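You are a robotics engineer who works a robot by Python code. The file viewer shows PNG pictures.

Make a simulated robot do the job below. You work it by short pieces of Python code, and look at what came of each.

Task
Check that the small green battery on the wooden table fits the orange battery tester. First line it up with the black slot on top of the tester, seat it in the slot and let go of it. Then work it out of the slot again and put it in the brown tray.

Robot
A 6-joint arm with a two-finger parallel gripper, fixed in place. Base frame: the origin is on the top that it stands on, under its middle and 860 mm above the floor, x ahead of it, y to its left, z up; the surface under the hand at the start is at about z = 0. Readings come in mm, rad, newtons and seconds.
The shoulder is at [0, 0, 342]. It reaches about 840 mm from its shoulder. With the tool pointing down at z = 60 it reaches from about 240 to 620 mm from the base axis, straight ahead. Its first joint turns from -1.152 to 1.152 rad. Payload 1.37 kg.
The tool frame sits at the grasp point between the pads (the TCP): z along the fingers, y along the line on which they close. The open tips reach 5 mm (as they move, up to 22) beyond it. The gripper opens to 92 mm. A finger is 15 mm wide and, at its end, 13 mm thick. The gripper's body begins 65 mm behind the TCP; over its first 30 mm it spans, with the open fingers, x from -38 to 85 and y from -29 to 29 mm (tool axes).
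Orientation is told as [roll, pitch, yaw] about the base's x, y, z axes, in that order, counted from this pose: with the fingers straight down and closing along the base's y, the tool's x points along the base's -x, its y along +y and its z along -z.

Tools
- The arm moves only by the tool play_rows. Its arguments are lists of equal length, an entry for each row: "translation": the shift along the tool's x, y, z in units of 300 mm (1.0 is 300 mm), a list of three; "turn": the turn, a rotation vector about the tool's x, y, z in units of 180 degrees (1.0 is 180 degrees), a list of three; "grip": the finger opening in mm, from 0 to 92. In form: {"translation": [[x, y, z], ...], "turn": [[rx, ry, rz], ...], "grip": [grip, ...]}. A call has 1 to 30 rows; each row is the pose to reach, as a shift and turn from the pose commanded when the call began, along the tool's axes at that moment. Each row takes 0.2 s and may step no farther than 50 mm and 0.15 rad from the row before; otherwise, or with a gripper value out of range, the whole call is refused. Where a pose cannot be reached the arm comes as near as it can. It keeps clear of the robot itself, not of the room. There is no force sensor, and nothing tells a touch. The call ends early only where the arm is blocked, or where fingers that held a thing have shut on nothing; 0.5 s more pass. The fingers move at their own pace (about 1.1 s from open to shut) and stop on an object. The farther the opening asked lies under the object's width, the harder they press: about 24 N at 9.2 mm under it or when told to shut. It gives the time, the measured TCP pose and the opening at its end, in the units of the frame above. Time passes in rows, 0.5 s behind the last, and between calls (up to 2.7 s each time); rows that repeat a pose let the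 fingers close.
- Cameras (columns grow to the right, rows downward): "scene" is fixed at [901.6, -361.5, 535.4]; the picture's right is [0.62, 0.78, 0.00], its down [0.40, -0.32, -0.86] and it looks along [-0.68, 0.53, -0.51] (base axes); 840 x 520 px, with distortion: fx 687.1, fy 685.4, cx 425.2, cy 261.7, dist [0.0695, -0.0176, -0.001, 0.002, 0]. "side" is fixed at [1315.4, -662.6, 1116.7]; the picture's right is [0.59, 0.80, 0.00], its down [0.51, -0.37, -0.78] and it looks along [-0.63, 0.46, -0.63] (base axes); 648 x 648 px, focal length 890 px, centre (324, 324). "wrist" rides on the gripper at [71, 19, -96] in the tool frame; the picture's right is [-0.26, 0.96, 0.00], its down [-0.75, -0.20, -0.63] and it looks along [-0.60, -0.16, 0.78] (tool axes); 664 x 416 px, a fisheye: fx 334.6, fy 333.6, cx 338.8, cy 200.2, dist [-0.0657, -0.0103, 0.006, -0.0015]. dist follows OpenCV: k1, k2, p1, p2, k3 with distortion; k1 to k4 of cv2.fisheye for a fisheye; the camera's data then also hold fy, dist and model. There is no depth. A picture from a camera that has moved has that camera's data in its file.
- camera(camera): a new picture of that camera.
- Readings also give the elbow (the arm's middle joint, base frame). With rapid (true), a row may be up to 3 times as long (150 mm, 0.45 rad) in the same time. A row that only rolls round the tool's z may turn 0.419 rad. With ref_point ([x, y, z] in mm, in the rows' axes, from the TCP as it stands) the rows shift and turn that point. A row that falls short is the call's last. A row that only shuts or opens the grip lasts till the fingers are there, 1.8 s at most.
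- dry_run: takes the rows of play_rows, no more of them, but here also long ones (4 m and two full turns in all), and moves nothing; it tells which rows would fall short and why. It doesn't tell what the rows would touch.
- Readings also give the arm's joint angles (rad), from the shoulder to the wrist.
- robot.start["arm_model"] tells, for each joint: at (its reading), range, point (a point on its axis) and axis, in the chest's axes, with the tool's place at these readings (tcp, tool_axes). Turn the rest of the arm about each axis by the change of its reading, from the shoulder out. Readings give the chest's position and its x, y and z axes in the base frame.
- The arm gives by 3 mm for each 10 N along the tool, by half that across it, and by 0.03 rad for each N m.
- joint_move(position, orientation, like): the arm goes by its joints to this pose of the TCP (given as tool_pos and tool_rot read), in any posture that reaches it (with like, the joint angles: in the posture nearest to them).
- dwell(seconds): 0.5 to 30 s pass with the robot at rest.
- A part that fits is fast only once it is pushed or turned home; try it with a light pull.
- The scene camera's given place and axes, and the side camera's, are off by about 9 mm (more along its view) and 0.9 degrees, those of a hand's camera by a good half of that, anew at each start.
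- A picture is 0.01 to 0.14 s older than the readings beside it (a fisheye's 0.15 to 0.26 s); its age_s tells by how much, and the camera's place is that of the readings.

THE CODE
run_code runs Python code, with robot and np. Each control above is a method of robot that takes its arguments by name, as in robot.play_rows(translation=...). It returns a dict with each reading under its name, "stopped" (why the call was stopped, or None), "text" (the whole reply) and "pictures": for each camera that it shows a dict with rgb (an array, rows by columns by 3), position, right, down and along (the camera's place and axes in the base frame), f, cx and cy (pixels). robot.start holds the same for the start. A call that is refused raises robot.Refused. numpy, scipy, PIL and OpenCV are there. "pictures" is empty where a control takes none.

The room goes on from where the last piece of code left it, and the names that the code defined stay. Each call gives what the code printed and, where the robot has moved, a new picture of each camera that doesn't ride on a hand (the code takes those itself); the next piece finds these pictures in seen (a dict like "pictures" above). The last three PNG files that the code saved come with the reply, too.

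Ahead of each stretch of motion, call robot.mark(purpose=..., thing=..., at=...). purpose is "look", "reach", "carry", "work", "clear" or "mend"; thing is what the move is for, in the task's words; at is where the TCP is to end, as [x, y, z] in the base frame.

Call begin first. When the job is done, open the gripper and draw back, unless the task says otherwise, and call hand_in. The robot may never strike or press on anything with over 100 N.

Request:
begin()

```text
The code runs in /workdir/runs/start0.
time_s: 0.0
tool_pos: [300.2, 224.7, 235.0]
tool_rot: [0.0, 0.002, 0.002]
gripper_width: 91.9
joint angles: [-0.642, 0.48, 0.0, 2.066, 0.0, 0.597, 0.641]
elbow: [154.6, 114.3, 647.7]
chest position: [-0.3, 0.1, 341.9]
chest axes: [[1.0, 0.0, 0.0], [0.0, 1.0, 0.0], [0.0, 0.0, 1.0]]
at 0 s; pictures: scene, side
```

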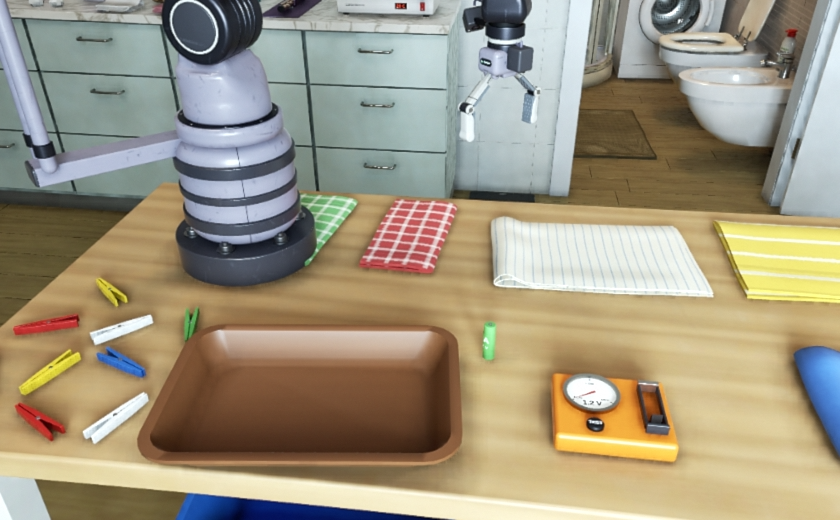

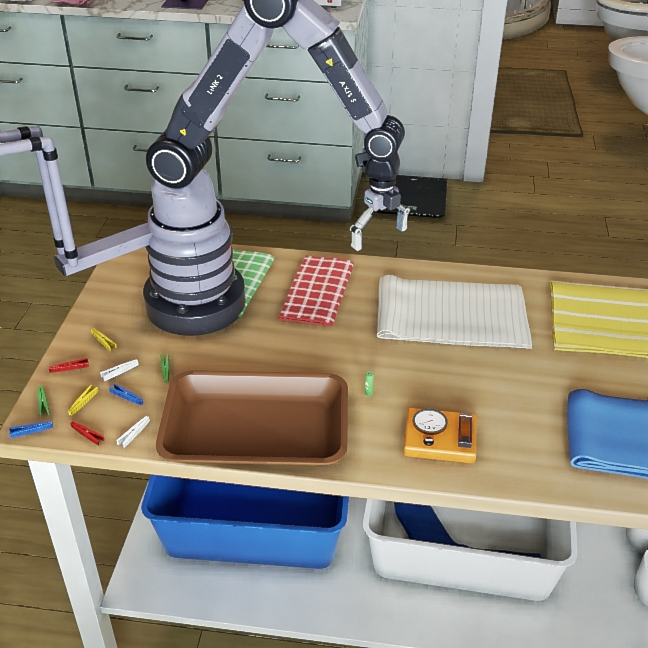

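```python
import cv2, json
from PIL import Image
print(robot.start.keys())
print(robot.start['arm_model'])
for k,p in robot.start['pictures'].items():
    print(k,{a:b for a,b in p.items() if a!='rgb'})
P=robot.start['pictures']
def crop(rgb,box,s,name):
    x0,y0,x1,y1=box
    im=Image.fromarray(rgb).crop(box).resize(((x1-x0)*s,(y1-y0)*s),Image.BICUBIC); im.save(name)
crop(P['scene']['rgb'],(460,300,700,480),5,'a.png')
crop(P['side']['rgb'],(350,360,500,480),8,'b.png')
w=robot.camera(camera='wrist')
print(w.keys()); print(w['text'])
W0=w['pictures']['wrist']
print({a:b for a,b in W0.items() if a!='rgb'})
Image.fromarray(W0['rgb']).resize((1328,832),Image.BICUBIC).save('c.png')
```

```text
dict_keys(['stopped', 'text', 'time_s', 'tool_pos', 'tool_rot', 'gripper_width', 'joint angles', 'elbow', 'chest position', 'chest axes', 'pictures', 'arm_model'])
{'at': [-0.64263, 0.48031, 0.0, 2.06664, 0.0007, 0.5962, 0.64088], 'range': [[-1.11701, 1.11701], [-1.46608, 2.05949], [0.0, 0.0], [0.03491, 2.56563], [-2.86234, 2.86234], [-2.00713, 2.00713], [-3.00197, 3.00197]], 'point': [[0.0, 0.0, -122.0], [0.0, 0.0, 0.0], [39.8, 29.8, 95.4], [154.2, 115.4, 303.8], [214.8, 160.8, 246.2], [300.7, 225.1, 87.6], [300.6, 225.1, 19.6]], 'axis': [[0.0, 0.0, -1.0], [-0.5993, 0.8005, 0.0], [0.0, 0.0, 0.0], [-0.5993, 0.8005, 0.0], [0.4485, 0.3358, -0.8283], [-0.5989, 0.8009, 0.0004], [-0.0014, -0.0006, -1.0]], 'slides': [False, False, False, False, False, False, False], 'tcp': [300.4, 225.0, -106.4], 'tool_axes': [[-1.0, -0.0011, 0.0014], [-0.0011, 1.0, -0.0006], [-0.0014, -0.0006, -1.0]]}
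scene {'position': array([ 901.6, -361.5,  535.4]), 'right': array([0.6196, 0.7849, 0.    ]), 'down': array([ 0.3994, -0.3152, -0.8609]), 'along': array([-0.6758,  0.5334, -0.5088]), 'f': 687.1, 'cx': 425.2, 'cy': 261.7, 'fy': 685.4, 'dist': array([ 0.0695, -0.0176, -0.001 ,  0.002 ,  0.    ]), 'model': 'radial', 'age_s': 0.037}
wrist {'position': array([228.7, 245.6, 330.8]), 'right': array([ 2.608e-01,  9.654e-01, -5.000e-04]), 'down': array([ 0.755 , -0.2036,  0.6233]), 'along': array([ 0.6017, -0.1629, -0.7819]), 'f': 334.6, 'cx': 338.8, 'cy': 200.2, 'fy': 333.6, 'dist': array([-0.0657, -0.0103,  0.006 , -0.0015]), 'model': 'fisheye', 'age_s': 0.224}
side {'position': array([1315.4, -662.6, 1116.7]), 'right': array([0.594 , 0.8045, 0.    ]), 'down': array([ 0.506 , -0.3736, -0.7774]), 'along': array([-0.6254,  0.4618, -0.629 ]), 'f': 890.2, 'cx': 324.0, 'cy': 324.0, 'age_s': 0.015}
dict_keys(['stopped', 'text', 'taken', 'pictures'])
taken
{'position': array([228.7, 245.6, 330.8]), 'right': array([ 2.608e-01,  9.654e-01, -5.000e-04]), 'down': array([ 0.755 , -0.2036,  0.6233]), 'along': array([ 0.6017, -0.1629, -0.7819]), 'f': 334.6, 'cx': 338.8, 'cy': 200.2, 'fy': 333.6, 'dist': array([-0.0657, -0.0103,  0.006 , -0.0015]), 'model': 'fisheye', 'age_s': 0.224}
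at 0 s; pictures: a.png, b.png, c.png
```

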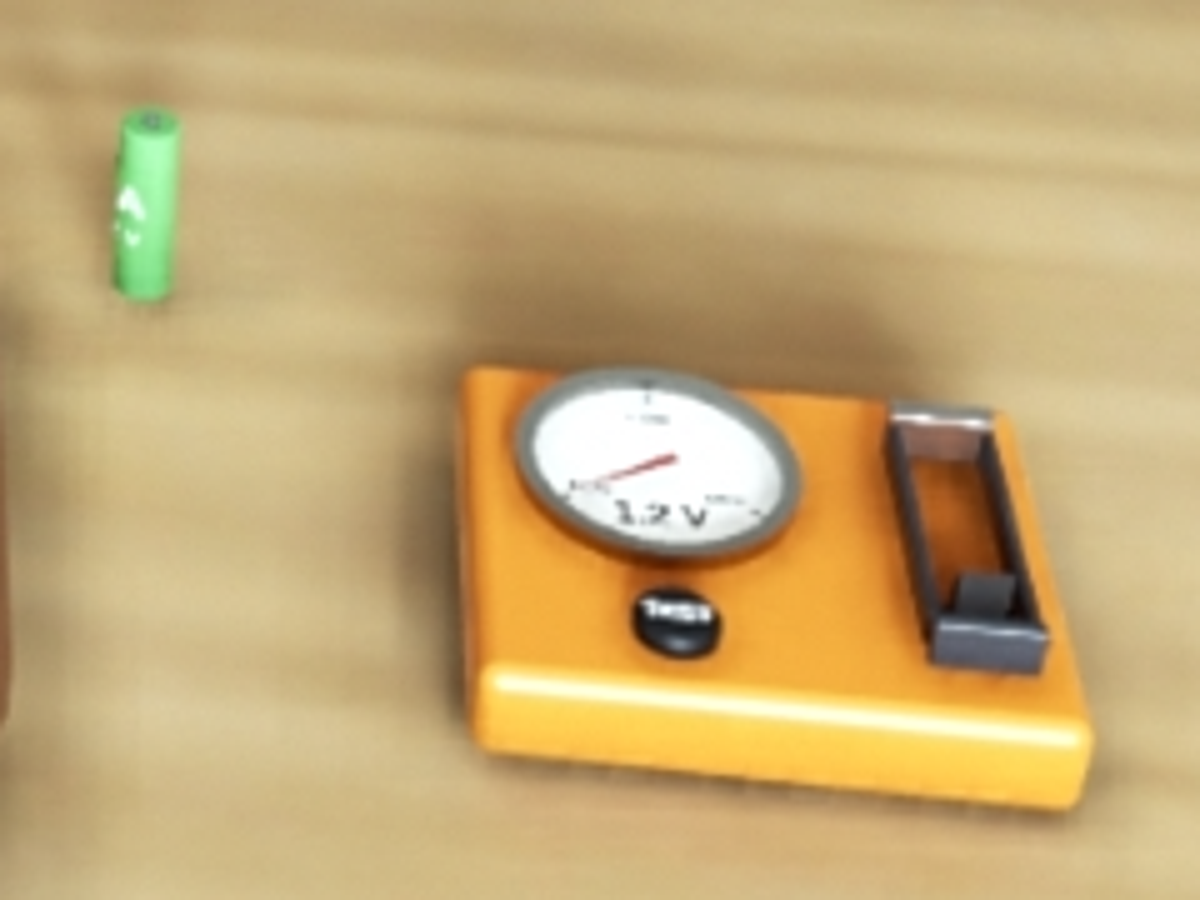

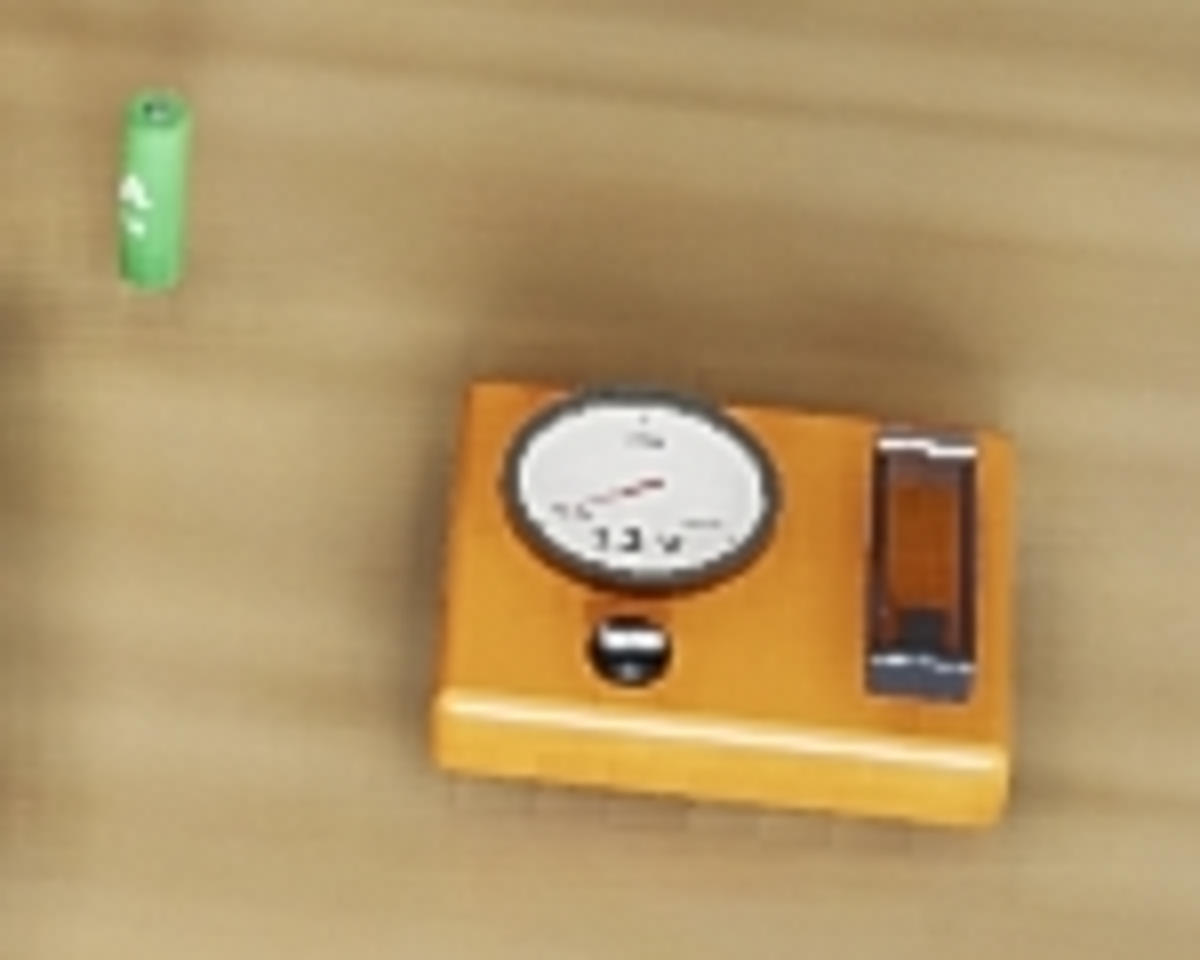

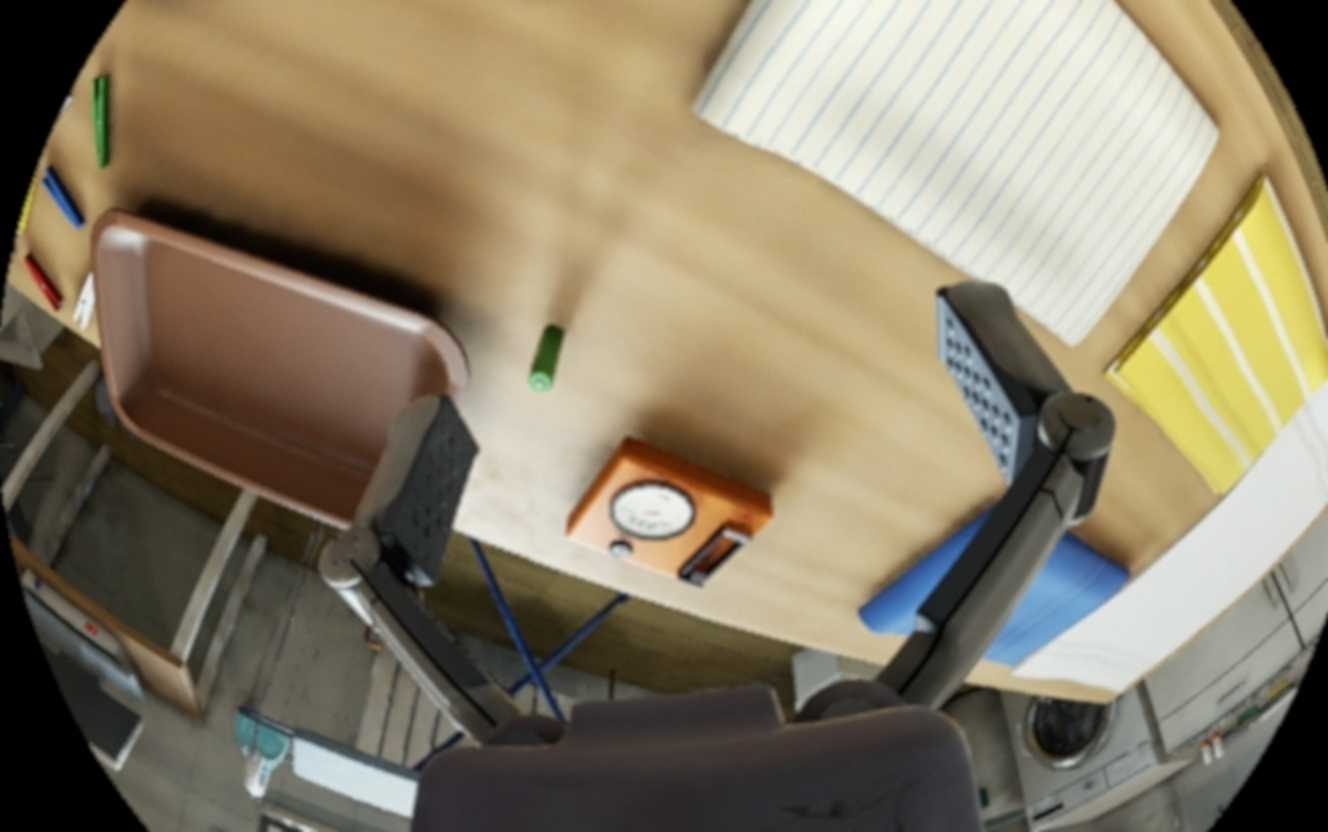

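```python
from scipy.spatial.transform import Rotation as Rot
from scipy.optimize import least_squares
np.set_printoptions(precision=3,suppress=True,linewidth=150)
def Kmat(c): return np.array([[c['f'],0,c['cx']],[0,c.get('fy',c['f']),c['cy']],[0,0,1.]])
def camR(c):
    M=np.array([c['right'],c['down'],c['along']],float).T
    u,s,vt=np.linalg.svd(M); return u@vt
def ray(c,uv):
    p=np.array(uv,float).reshape(1,1,2); m=c.get('model')
    if m=='fisheye': q=cv2.fisheye.undistortPoints(p,Kmat(c),np.array(c['dist'],float))
    elif m=='radial': q=cv2.undistortPoints(p,Kmat(c),np.array(c['dist'],float))
    else: q=cv2.undistortPoints(p,Kmat(c),None)
    d=camR(c)@np.array([q[0,0,0],q[0,0,1],1]); return np.array(c['position'],float),d/np.linalg.norm(d)
def proj(c,X):
    X=np.atleast_2d(np.array(X,float)); Y=(X-c['position'])@camR(c); m=c.get('model')
    if m=='fisheye':
        r=np.hypot(Y[:,0],Y[:,1]); th=np.arctan2(r,Y[:,2]); k=c['dist']
        td=th*(1+k[0]*th**2+k[1]*th**4+k[2]*th**6+k[3]*th**8)
        return np.c_[c['f']*td*Y[:,0]/r+c['cx'],c['fy']*td*Y[:,1]/r+c['cy']]
    q,_=cv2.projectPoints(Y.reshape(-1,1,3),np.zeros(3),np.zeros(3),Kmat(c),np.array(c['dist'],float) if m=='radial' else None)
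    return q.reshape(-1,2)
def onz(c,uv,z):
    o,d=ray(c,uv); return o+d*(z-o[2])/d[2]
def tri(obs):
    A=np.zeros((3,3));b=np.zeros(3);R=[]
    for c,uv in obs:
        o,d=ray(c,uv);M=np.eye(3)-np.outer(d,d);A+=M;b+=M@o;R.append((o,M))
    X=np.linalg.solve(A,b); return X,np.array([np.linalg.norm(M@(X-o)) for o,M in R])
S=P['scene'];D=P['side']
sa=lambda x,y:(460+(x+.5)/5-.5,300+(y+.5)/5-.5)
sb=lambda x,y:(350+(x+.5)/8-.5,360+(y+.5)/8-.5)
sc=lambda x,y:((x+.5)/2-.5,(y+.5)/2-.5)
pts={'battop':(sa(151,122),sb(157,110),sc(540,381)),
'dial':(sa(660,462),sb(641,487),sc(652,510)),
'btn':(sa(677,612),sb(631,642),sc(620,549)),
'slotfar':(sa(941,412),sb(928,440),sc(737,534)),
'slotnear':(sa(990,629),sb(920,660),sc(692,581)),
'cFL':(sa(470,370),sb(475,385),sc(625,453)),
'cFR':(sa(1010,412),sb(1012,432),sc(771,513)),
'cNL':(sa(482,675),sb(440,697),sc(568,536)),
}
for k,(a,b,c) in pts.items():
    print(k,*tri([(S,a),(D,b),(W0,c)]),tri([(S,a),(W0,c)])[0])
print(onz(S,sa(143,288),0),onz(D,sb(149,272),0),onz(W0,sc(553,335),0))
crop(W0['rgb'],(250,150,400,310),6,'c.png')
```

```text
battop [414.415 114.692  45.125] [6.467 9.231 2.903] [416.141 119.095  46.257]
dial [553.249 137.366  23.279] [7.245 8.699 1.857] [556.136 140.979  23.02 ]
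btn [587.11  102.953  24.939] [6.45  7.744 1.651] [589.754 106.091  24.671]
slotfar [585.182 190.228  31.596] [7.68  8.452 1.643] [588.582 193.792  30.924]
slotnear [631.399 144.77   30.516] [6.57  8.806 2.748] [635.117 148.279  29.746]
cFL [502.528 134.002  16.806] [6.663 8.449 2.005] [504.671 137.736  17.158]
cFR [585.78  216.375  18.493] [8.504 8.317 1.526] [589.514 219.914  17.361]
cNL [570.54   65.539  17.395] [4.884 8.121 3.342] [573.183  68.787  17.157]
[421.553 116.672   0.   ] [414.616 102.418   0.   ] [415.183 117.826   0.   ]
at 0 s; pictures: c.png
```

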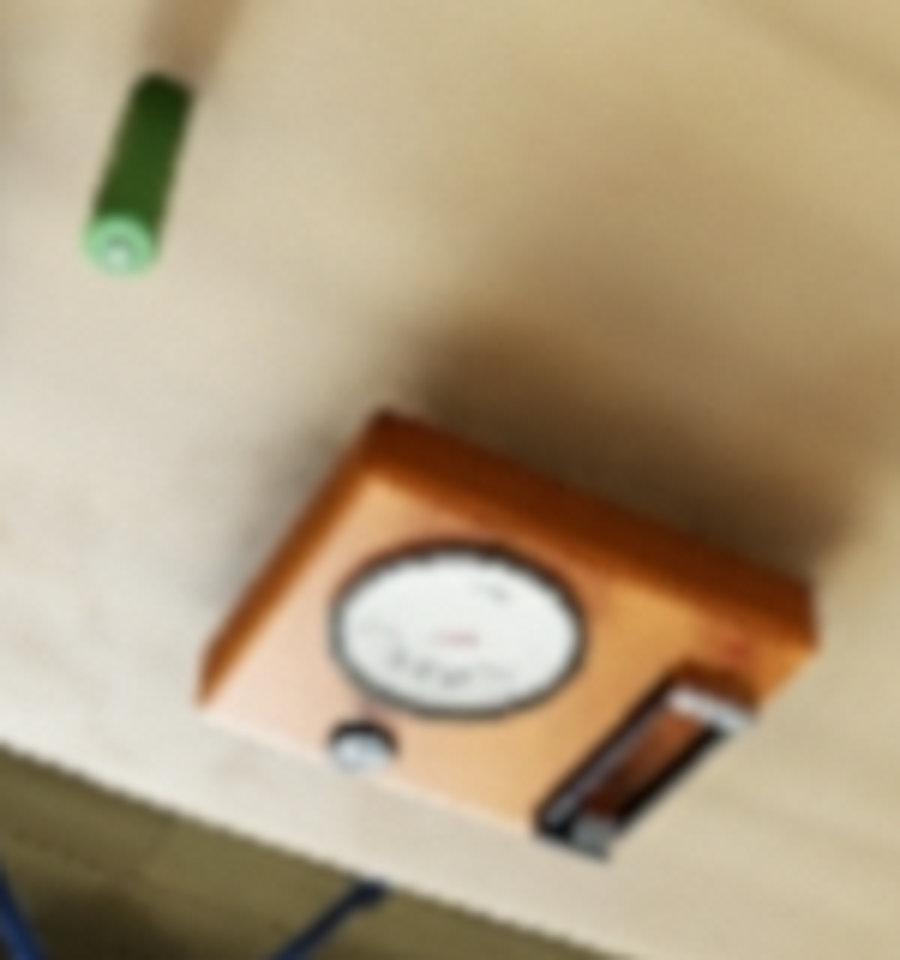

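```python
def crop(rgb,box,s,name,g=1.0):
    x0,y0,x1,y1=box
    a=(255*(np.clip(rgb,0,255)/255.)**g).astype(np.uint8)
    im=Image.fromarray(a).crop(box).resize(((x1-x0)*s,(y1-y0)*s),Image.LANCZOS)
    if name: im.save(name)
    return im
def avg(cam,n=6):
    L=[robot.camera(camera=cam)['pictures'][cam] for i in range(n)]
    c=dict(L[-1]); c['rgb']=np.mean([l['rgb'].astype(float) for l in L],0); return c
S0=avg('scene');D0=avg('side');W0=avg('wrist')
crop(S0['rgb'],(620,370,690,445),14,'a.png',0.6)
crop(S0['rgb'],(440,0,560,150),7,'b.png',0.8)
crop(D0['rgb'],(330,105,430,260),7,'c.png',0.7)
```

```text
at 0 s; pictures: a.png, b.png, c.png
```

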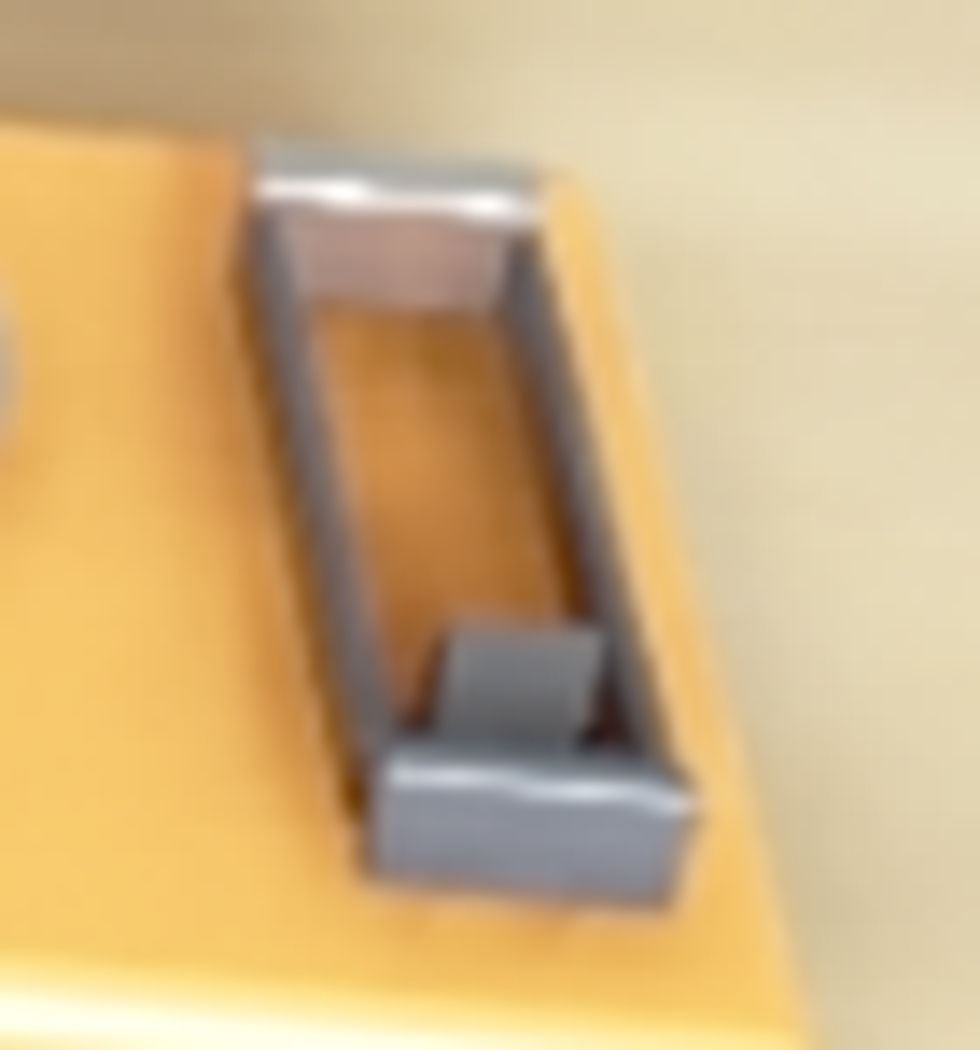

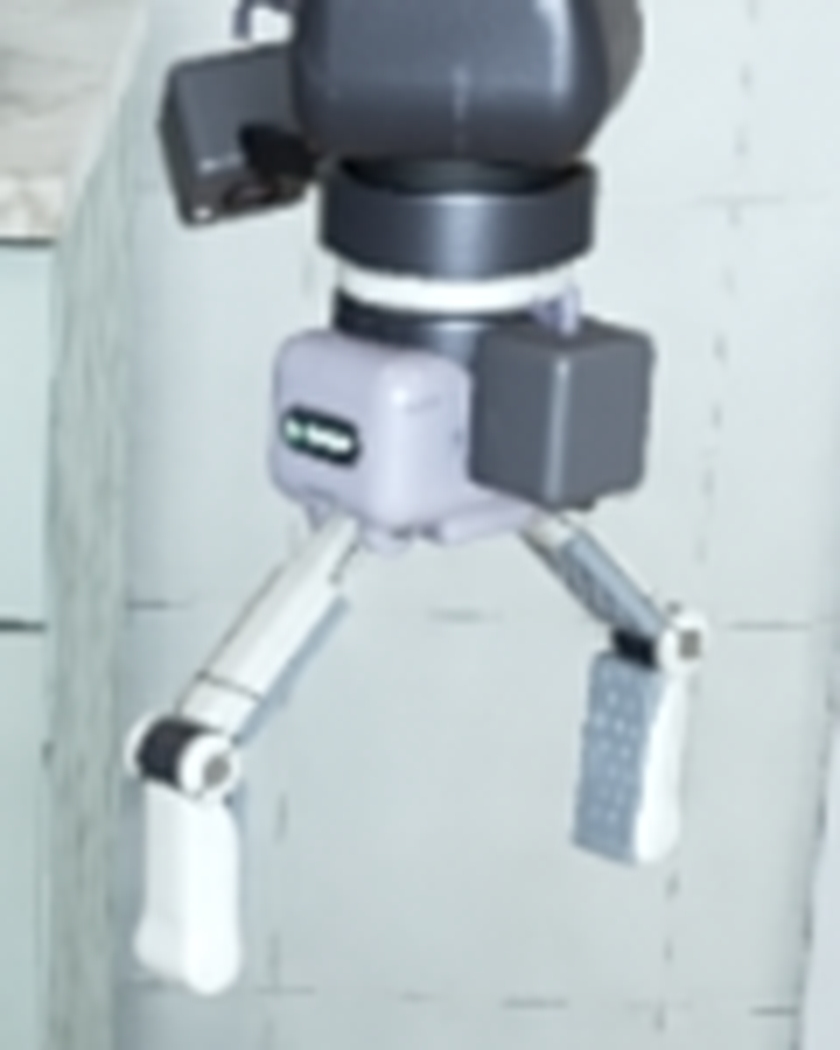

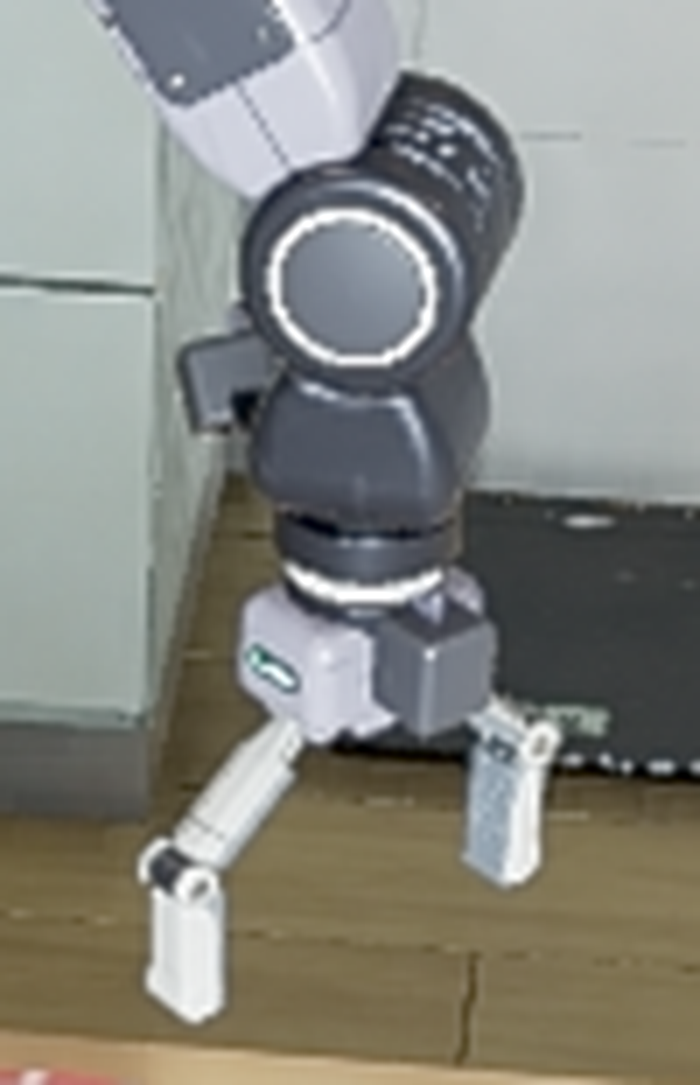

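```python
AM=robot.start['arm_model']; CH=np.array([0,0,342.])
R0=np.diag([-1.,1,-1])
def Rrpy(r): return Rot.from_euler('xyz',r).as_matrix()@R0
def Ryp(yaw,pitch,roll=0): return Rrpy(np.radians([roll,pitch,yaw]))
def fk(q):
    p=np.array(AM['tcp']);R=np.array(AM['tool_axes']).T
    for i in [6,5,4,3,1,0]:
        a=np.array(AM['axis'][i]);a=a/np.linalg.norm(a);Q=Rot.from_rotvec(a*(q[i]-AM['at'][i])).as_matrix();o=np.array(AM['point'][i])
        p=o+Q@(p-o);R=Q@R
    return p+CH,R
def ik(p,R,q0=None):
    q0=np.array(AM['at'] if q0 is None else q0,float);idx=[0,1,3,4,5,6]
    def f(x):
        q=q0.copy();q[idx]=x;pp,RR=fk(q);return np.r_[pp-p,200*Rot.from_matrix(RR@R.T).as_rotvec()]
    s=least_squares(f,q0[idx]);q=q0.copy();q[idx]=s.x;return q,np.linalg.norm(s.fun)
for yaw in (-15,-30,-45):
    for a in (55,60,65,70,75):
        R=Ryp(yaw,a);p=np.array([416,118,32.])-15*R[:,2]
        print(yaw,a,*ik(p,R))
for b in (10,0,-10,-20,-30):
    R=Ryp(-44.5,b);p=np.array([604,178,25.])-18*R[:,2];print(b,*ik(p,R))
# tray rim
for z in (30,40,50):
    print(z,[onz(S,u,z)[:2] for u in [(459,345),(462,440),(440,325),(205,324),(140,445),(430,465)]])
    print('  w',[onz(W0,sc(*u),z)[:2] for u in [(468,375),(425,315),(115,210),(125,430),(345,528)]])
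```

```text
-15 55 [-0.126  1.543  0.     0.777  0.32   1.736  0.284] 1.2938247296940957e-13
-15 60 [-0.12   1.638  0.     0.604  0.347  1.895  0.313] 1.3424096652179615e-13
-15 65 [-0.115  1.801  0.     0.278  0.404  2.13   0.389] 2.006402162813319e-13
-15 70 [-0.108  1.854  0.     0.193  0.451  2.215  0.424] 9.354989337537459
-15 75 [-0.101  1.871  0.     0.193  0.487  2.256  0.44 ] 18.826445343593985
-30 55 [-0.057  1.473  0.     0.965  0.466  1.577  0.363] 2.500943601695489e-13
-30 60 [-0.048  1.542  0.     0.849  0.492  1.702  0.381] 2.0653048969227526e-13
-30 65 [-0.04   1.621  0.     0.716  0.525  1.833  0.41 ] 2.0224986496771728e-13
-30 70 [-0.034  1.717  0.     0.546  0.572  1.977  0.459] 2.6510350885385254e-13
-30 75 [-0.028  1.894  0.     0.193  0.677  2.196  0.599] 0.9138526070559954
-45 55 [0.006 1.403 0.    1.164 0.624 1.405 0.398] 2.7244640915846115e-13
-45 60 [0.018 1.46  0.    1.08  0.646 1.511 0.404] 1.497137323458847e-13
-45 65 [0.029 1.52  0.    0.991 0.672 1.618 0.417] 1.2177318305973137e-13
-45 70 [0.038 1.584 0.    0.895 0.703 1.726 0.437] 2.6360910212279027e-13
-45 75 [0.044 1.654 0.    0.788 0.742 1.835 0.467] 2.343960259058723e-13
10 [-0.237  1.652  0.     0.193  0.151  1.356  0.98 ] 10.344925281587052
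0 [-0.287  1.545  0.     0.433  0.     1.163  1.063] 2.6216647421941794e-13
-10 [-0.339  1.435  0.     0.707 -0.196  0.932  1.227] 2.840924402561351e-13
-20 [-0.393  1.394  0.     0.847 -0.449  0.812  1.467] 2.4695582058340973e-13
-30 [-0.445  1.388  0.     0.928 -0.734  0.777  1.745] 2.977491179878139e-13
30 [array([409.774,  78.271]), array([529.118, -20.689]), array([364.159,  86.272]), array([ 180.431, -142.131]), array([ 335.692, -273.453]), array([534.775, -66.226])]
  w [array([409.772,  70.193]), array([364.658,  63.399]), array([ 205.152, -136.52 ]), array([ 365.501, -293.674]), array([ 515.861, -104.178])]
40 [array([419.505,  69.57 ]), array([536.488, -27.432]), array([374.793,  77.412]), array([ 194.7  , -146.472]), array([ 346.889, -275.195]), array([542.033, -72.069])]
  w [array([403.753,  76.024]), array([360.138,  69.456]), array([ 205.935, -123.816]), array([ 360.953, -275.746]), array([506.315, -92.55 ])]
50 [array([429.237,  60.868]), array([543.859, -34.176]), array([385.427,  68.552]), array([ 208.969, -150.812]), array([ 358.086, -276.937]), array([549.291, -77.911])]
  w [array([397.733,  81.856]), array([355.619,  75.514]), array([ 206.717, -111.113]), array([ 356.405, -257.818]), array([496.768, -80.922])]
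at 0 s; pictures: none, as the robot has not moved
```

```python
from scipy.spatial.transform import Slerp, RotationSpline
from scipy.interpolate import CubicSpline, PchipInterpolator
st=robot.start
Rm0=Rrpy(st['tool_rot']);pm0=np.array(st['tool_pos'])
Rc_t=Rm0.T@camR(W0); pc_t=Rm0.T@(W0['position']-pm0); print(pc_t,'\n',Rc_t.T)
def wcam(p,R,pc=None,Rc=None):
    pc=pc_t if pc is None else pc; Rc=Rc_t if Rc is None else Rc
    c={k:v for k,v in W0.items() if k!='rgb'};M=R@Rc
    c.update(position=np.array(p)+R@pc,right=M[:,0],down=M[:,1],along=M[:,2]);return c
cmd={'p':np.array([300.3,224.9,235.2]),'R':Rrpy([0,0.0015,0.0015])}
def mkrows(poses,grips):
    T=[];U=[]
    for p,R in poses:
        T.append((cmd['R'].T@(np.array(p)-cmd['p'])/300).tolist());U.append((Rot.from_matrix(cmd['R'].T@R).as_rotvec()/np.pi).tolist())
    return dict(translation=T,turn=U,grip=[float(g) for g in grips])
LOG=[]
def play(poses,grips,dry=False):
    if np.isscalar(grips): grips=[grips]*len(poses)
    rows=mkrows(poses,grips)
    if dry: print(robot.dry_run(**rows)['text']);return
    r=robot.play_rows(**rows)
    cmd['p']=np.array(poses[-1][0],float);cmd['R']=poses[-1][1];cmd['g']=grips[-1];cmd['r']=r
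    print('stopped',r['stopped'],'t',r['time_s'],'pos',r['tool_pos'],'cmd',cmd['p'],'rot',np.degrees(r['tool_rot']),'rot err',np.degrees(Rot.from_matrix(Rrpy(r['tool_rot'])@cmd['R'].T).as_rotvec()),'w',r['gripper_width'],'q',r['joint angles'])
    if r['stopped']: print(r['text'])
    LOG.append((cmd['p'].copy(),cmd['R'].copy(),{k:v for k,v in r.items() if k!='pictures'}))
    return r
def path(wps,n=None,v=28,w=0.10):
    ps=np.array([cmd['p']]+[np.array(a[0],float) for a in wps]);Rs=[cmd['R']]+[a[1] for a in wps]
    rv=np.array([Rot.from_matrix(Rs[0].T@R).as_rotvec() for R in Rs])
    d=[max(np.linalg.norm(ps[i+1]-ps[i])/v,np.linalg.norm(rv[i+1]-rv[i])/w,0.3) for i in range(len(wps))]
    t=np.r_[0,np.cumsum(d)]
    if n is None: n=int(min(30,max(3,np.ceil(t[-1]*1.25)+1)))
    s=np.arange(1,n+1)/n; s=0.35*s+0.65*(3*s**2-2*s**3)
    fp=PchipInterpolator(t,ps);fr=PchipInterpolator(t,rv)
    return [(fp(x*t[-1]),Rs[0]@Rot.from_rotvec(fr(x*t[-1])).as_matrix()) for x in s]
SN={}
def snap(name,n=5):
    r=cmd['r']
    SN[name]=dict(W=avg('wrist',n),S=avg('scene',n),D=avg('side',n),p=np.array(r['tool_pos']),R=Rrpy(r['tool_rot']),g=r['gripper_width'],cp=cmd['p'].copy(),cR=cmd['R'].copy(),q=r['joint angles'])
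    return SN[name]
SN['0']=dict(W=W0,S=S0,D=D0,p=pm0,R=Rm0,g=91.9,cp=cmd['p'].copy(),cR=cmd['R'].copy(),q=st['joint angles'])
X=[[416,118,0],[416,118,50],[588,194,31],[635,148,31]]
for p,yaw,pi in [((520,110,85),-10,25),((520,110,85),0,25),((520,120,95),-5,22),((520,110,100),-15,25),((530,130,90),-10,25)]:
    c=wcam(p,Ryp(yaw,pi));print(p,yaw,pi,c['position'],proj(c,X).round().tolist(),ik(np.array(p),Ryp(yaw,pi)))
```

```text
[ 71.65   21.043 -95.657] 
 [[-0.263  0.965 -0.   ]
 [-0.753 -0.205 -0.625]
 [-0.603 -0.164  0.781]]
(520, 110, 85) -10 25 [499.516 134.979 201.975] [[297.0, 13.0], [274.0, -13.0], [525.0, 226.0], [473.0, 317.0]] (array([-0.158,  1.351,  0.   ,  0.803,  0.14 ,  1.405,  0.28 ]), np.float64(1.8355086244594253e-13))
(520, 110, 85) 0 25 [495.49  131.043 201.975] [[324.0, 5.0], [309.0, -24.0], [510.0, 255.0], [445.0, 334.0]] (array([-0.181,  1.367,  0.   ,  0.764,  0.077,  1.441,  0.154]), np.float64(9.217156613208804e-13))
(520, 120, 95) -5 22 [491.352 143.63  210.532] [[296.0, 10.0], [274.0, -13.0], [496.0, 233.0], [441.0, 313.0]] (array([-0.19 ,  1.3  ,  0.   ,  0.87 ,  0.105,  1.343,  0.234]), np.float64(4.4390152931325483e-13))
(520, 110, 100) -15 25 [501.771 136.67  216.975] [[290.0, 25.0], [267.0, 3.0], [520.0, 205.0], [480.0, 295.0]] (array([-0.147,  1.308,  0.   ,  0.847,  0.172,  1.394,  0.344]), np.float64(1.0088319304582145e-13))
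(530, 130, 90) -10 25 [509.516 154.979 206.975] [[266.0, 17.0], [237.0, -5.0], [489.0, 222.0], [439.0, 313.0]] (array([-0.187,  1.406,  0.   ,  0.653,  0.151,  1.495,  0.319]), np.float64(3.0125415682251307e-13))
at 0 s; pictures: none, as the robot has not moved
```

```python
p1=np.array([510,115,90.]);R1=Ryp(-20,30)
print(proj(wcam(p1,R1),X).round().tolist())
robot.mark(purpose='reach',thing='small green battery',at=[430,108,39])
ps=path([(p1,R1)]);n=len(ps)
play(ps,list(np.linspace(92,34,n-2)[1:])+[34]*3)
s=snap('1')
crop(s['W']['rgb'],(0,0,664,416),2,'a.png',0.8)
crop(s['W']['rgb'],(440,170,580,340),7,'b.png',0.6)
```

```text
[[281.0, 55.0], [254.0, 34.0], [533.0, 222.0], [498.0, 319.0]]
stopped None t 3.3 pos [509.2, 114.2, 90.4] cmd [510. 115.  90.] rot [  0.229  29.622 -19.939] rot err [ 0.058 -0.423 -0.053] w 34.0 q [-0.136, 1.34, 0.0, 0.833, 0.236, 1.438, 0.396]
at 3 s; pictures: scene, side, a.png, b.png
```

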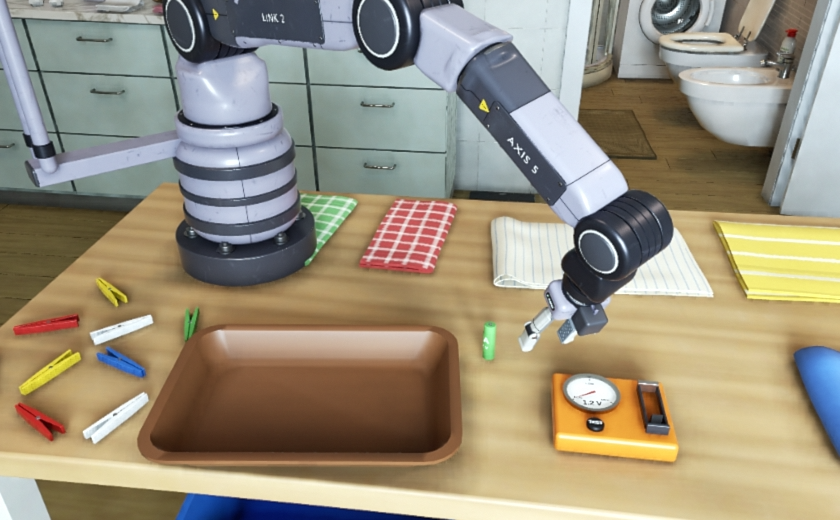

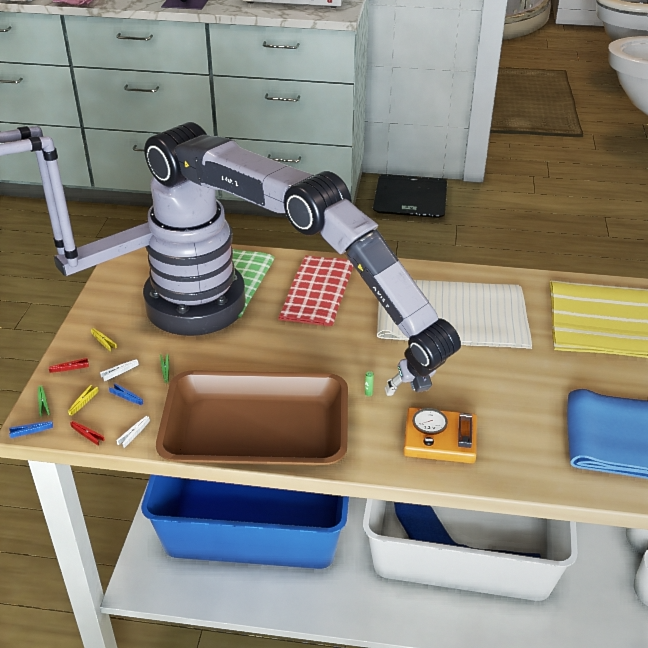

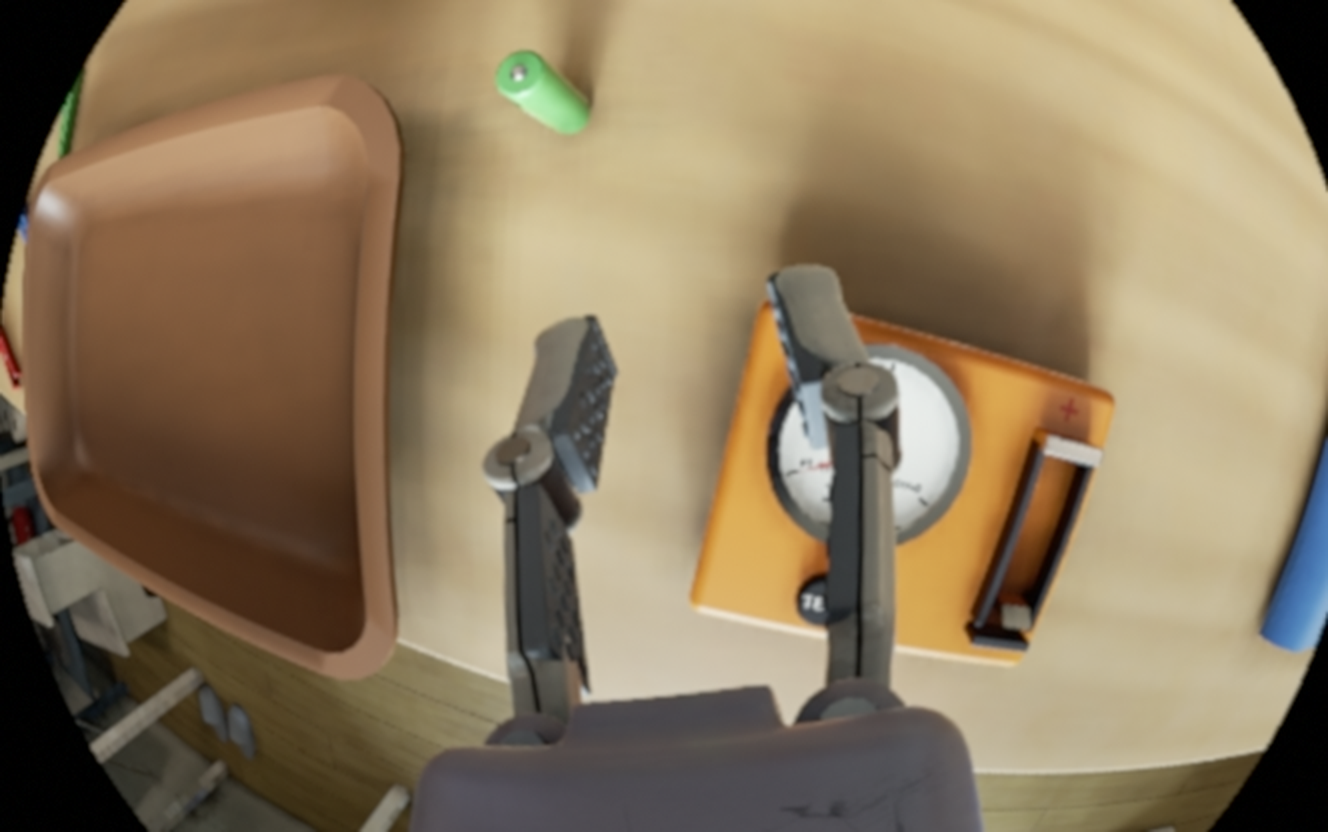

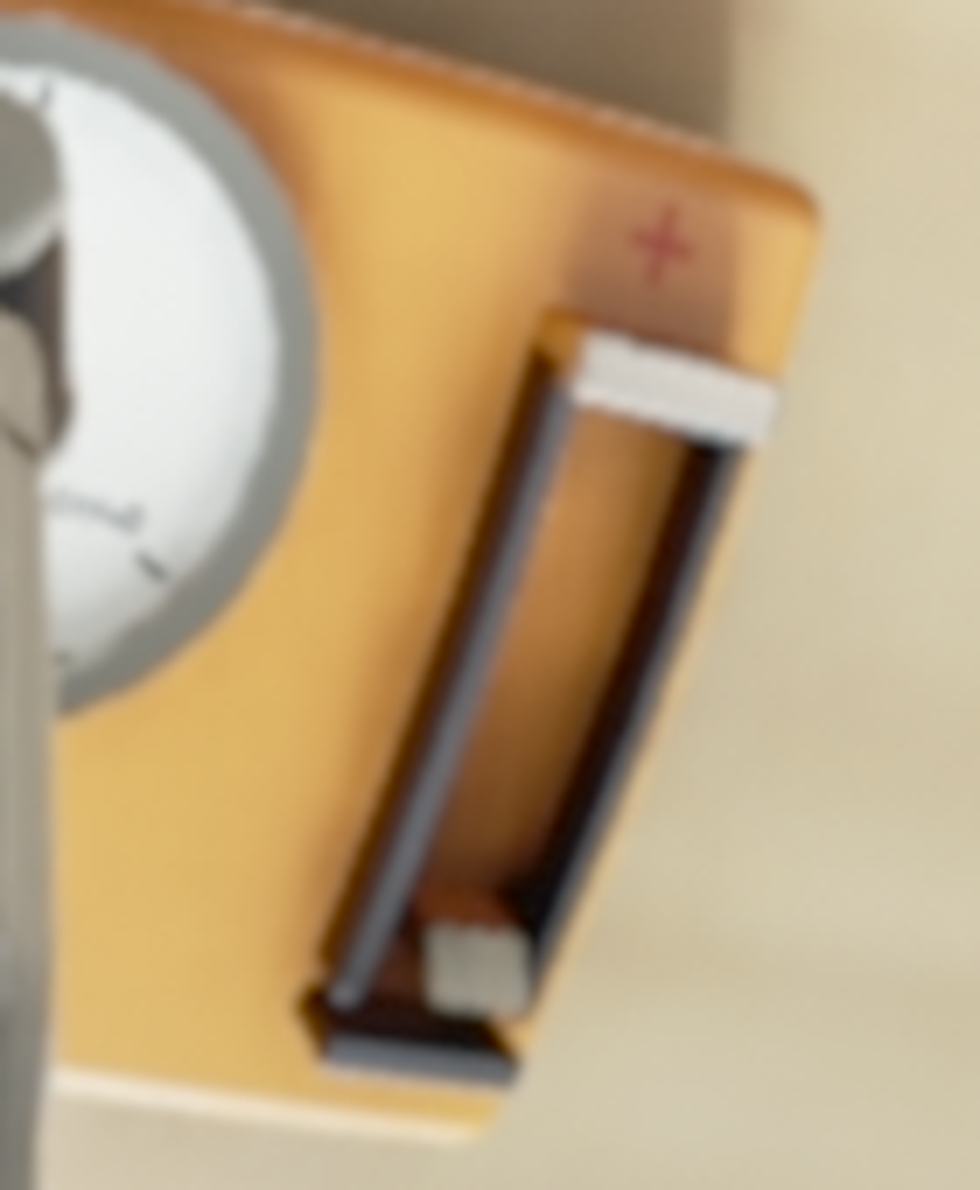

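```python
s=SN['1']
crop(s['W']['rgb'],(230,120,460,270),6,'a.png',0.7)
A=crop(W0['rgb'],(150,185,250,305),7,None,0.6);B=crop(W0['rgb'],(460,130,560,250),7,None,0.6)
def side(ims,name):
    w=sum(i.width for i in ims);h=max(i.height for i in ims);o=Image.new('RGB',(w,h));x=0
    for i in ims: o.paste(i,(x,0));x+=i.width
    o.save(name)
side([A,B],'b.png')
side([crop(s['S']['rgb'],(470,285,590,365),8,None,0.9),crop(s['W']['rgb'],(240,15,300,75),8,None,1.2)],'c.png')
print(s['R'].T@(s['W']['position']-s['p']), (s['R'].T@camR(s['W'])).T)
```

```text
[ 72.037  20.738 -95.964] [[-0.261  0.965  0.003]
 [-0.754 -0.202 -0.625]
 [-0.602 -0.165  0.781]]
at 3 s; pictures: a.png, b.png, c.png
```

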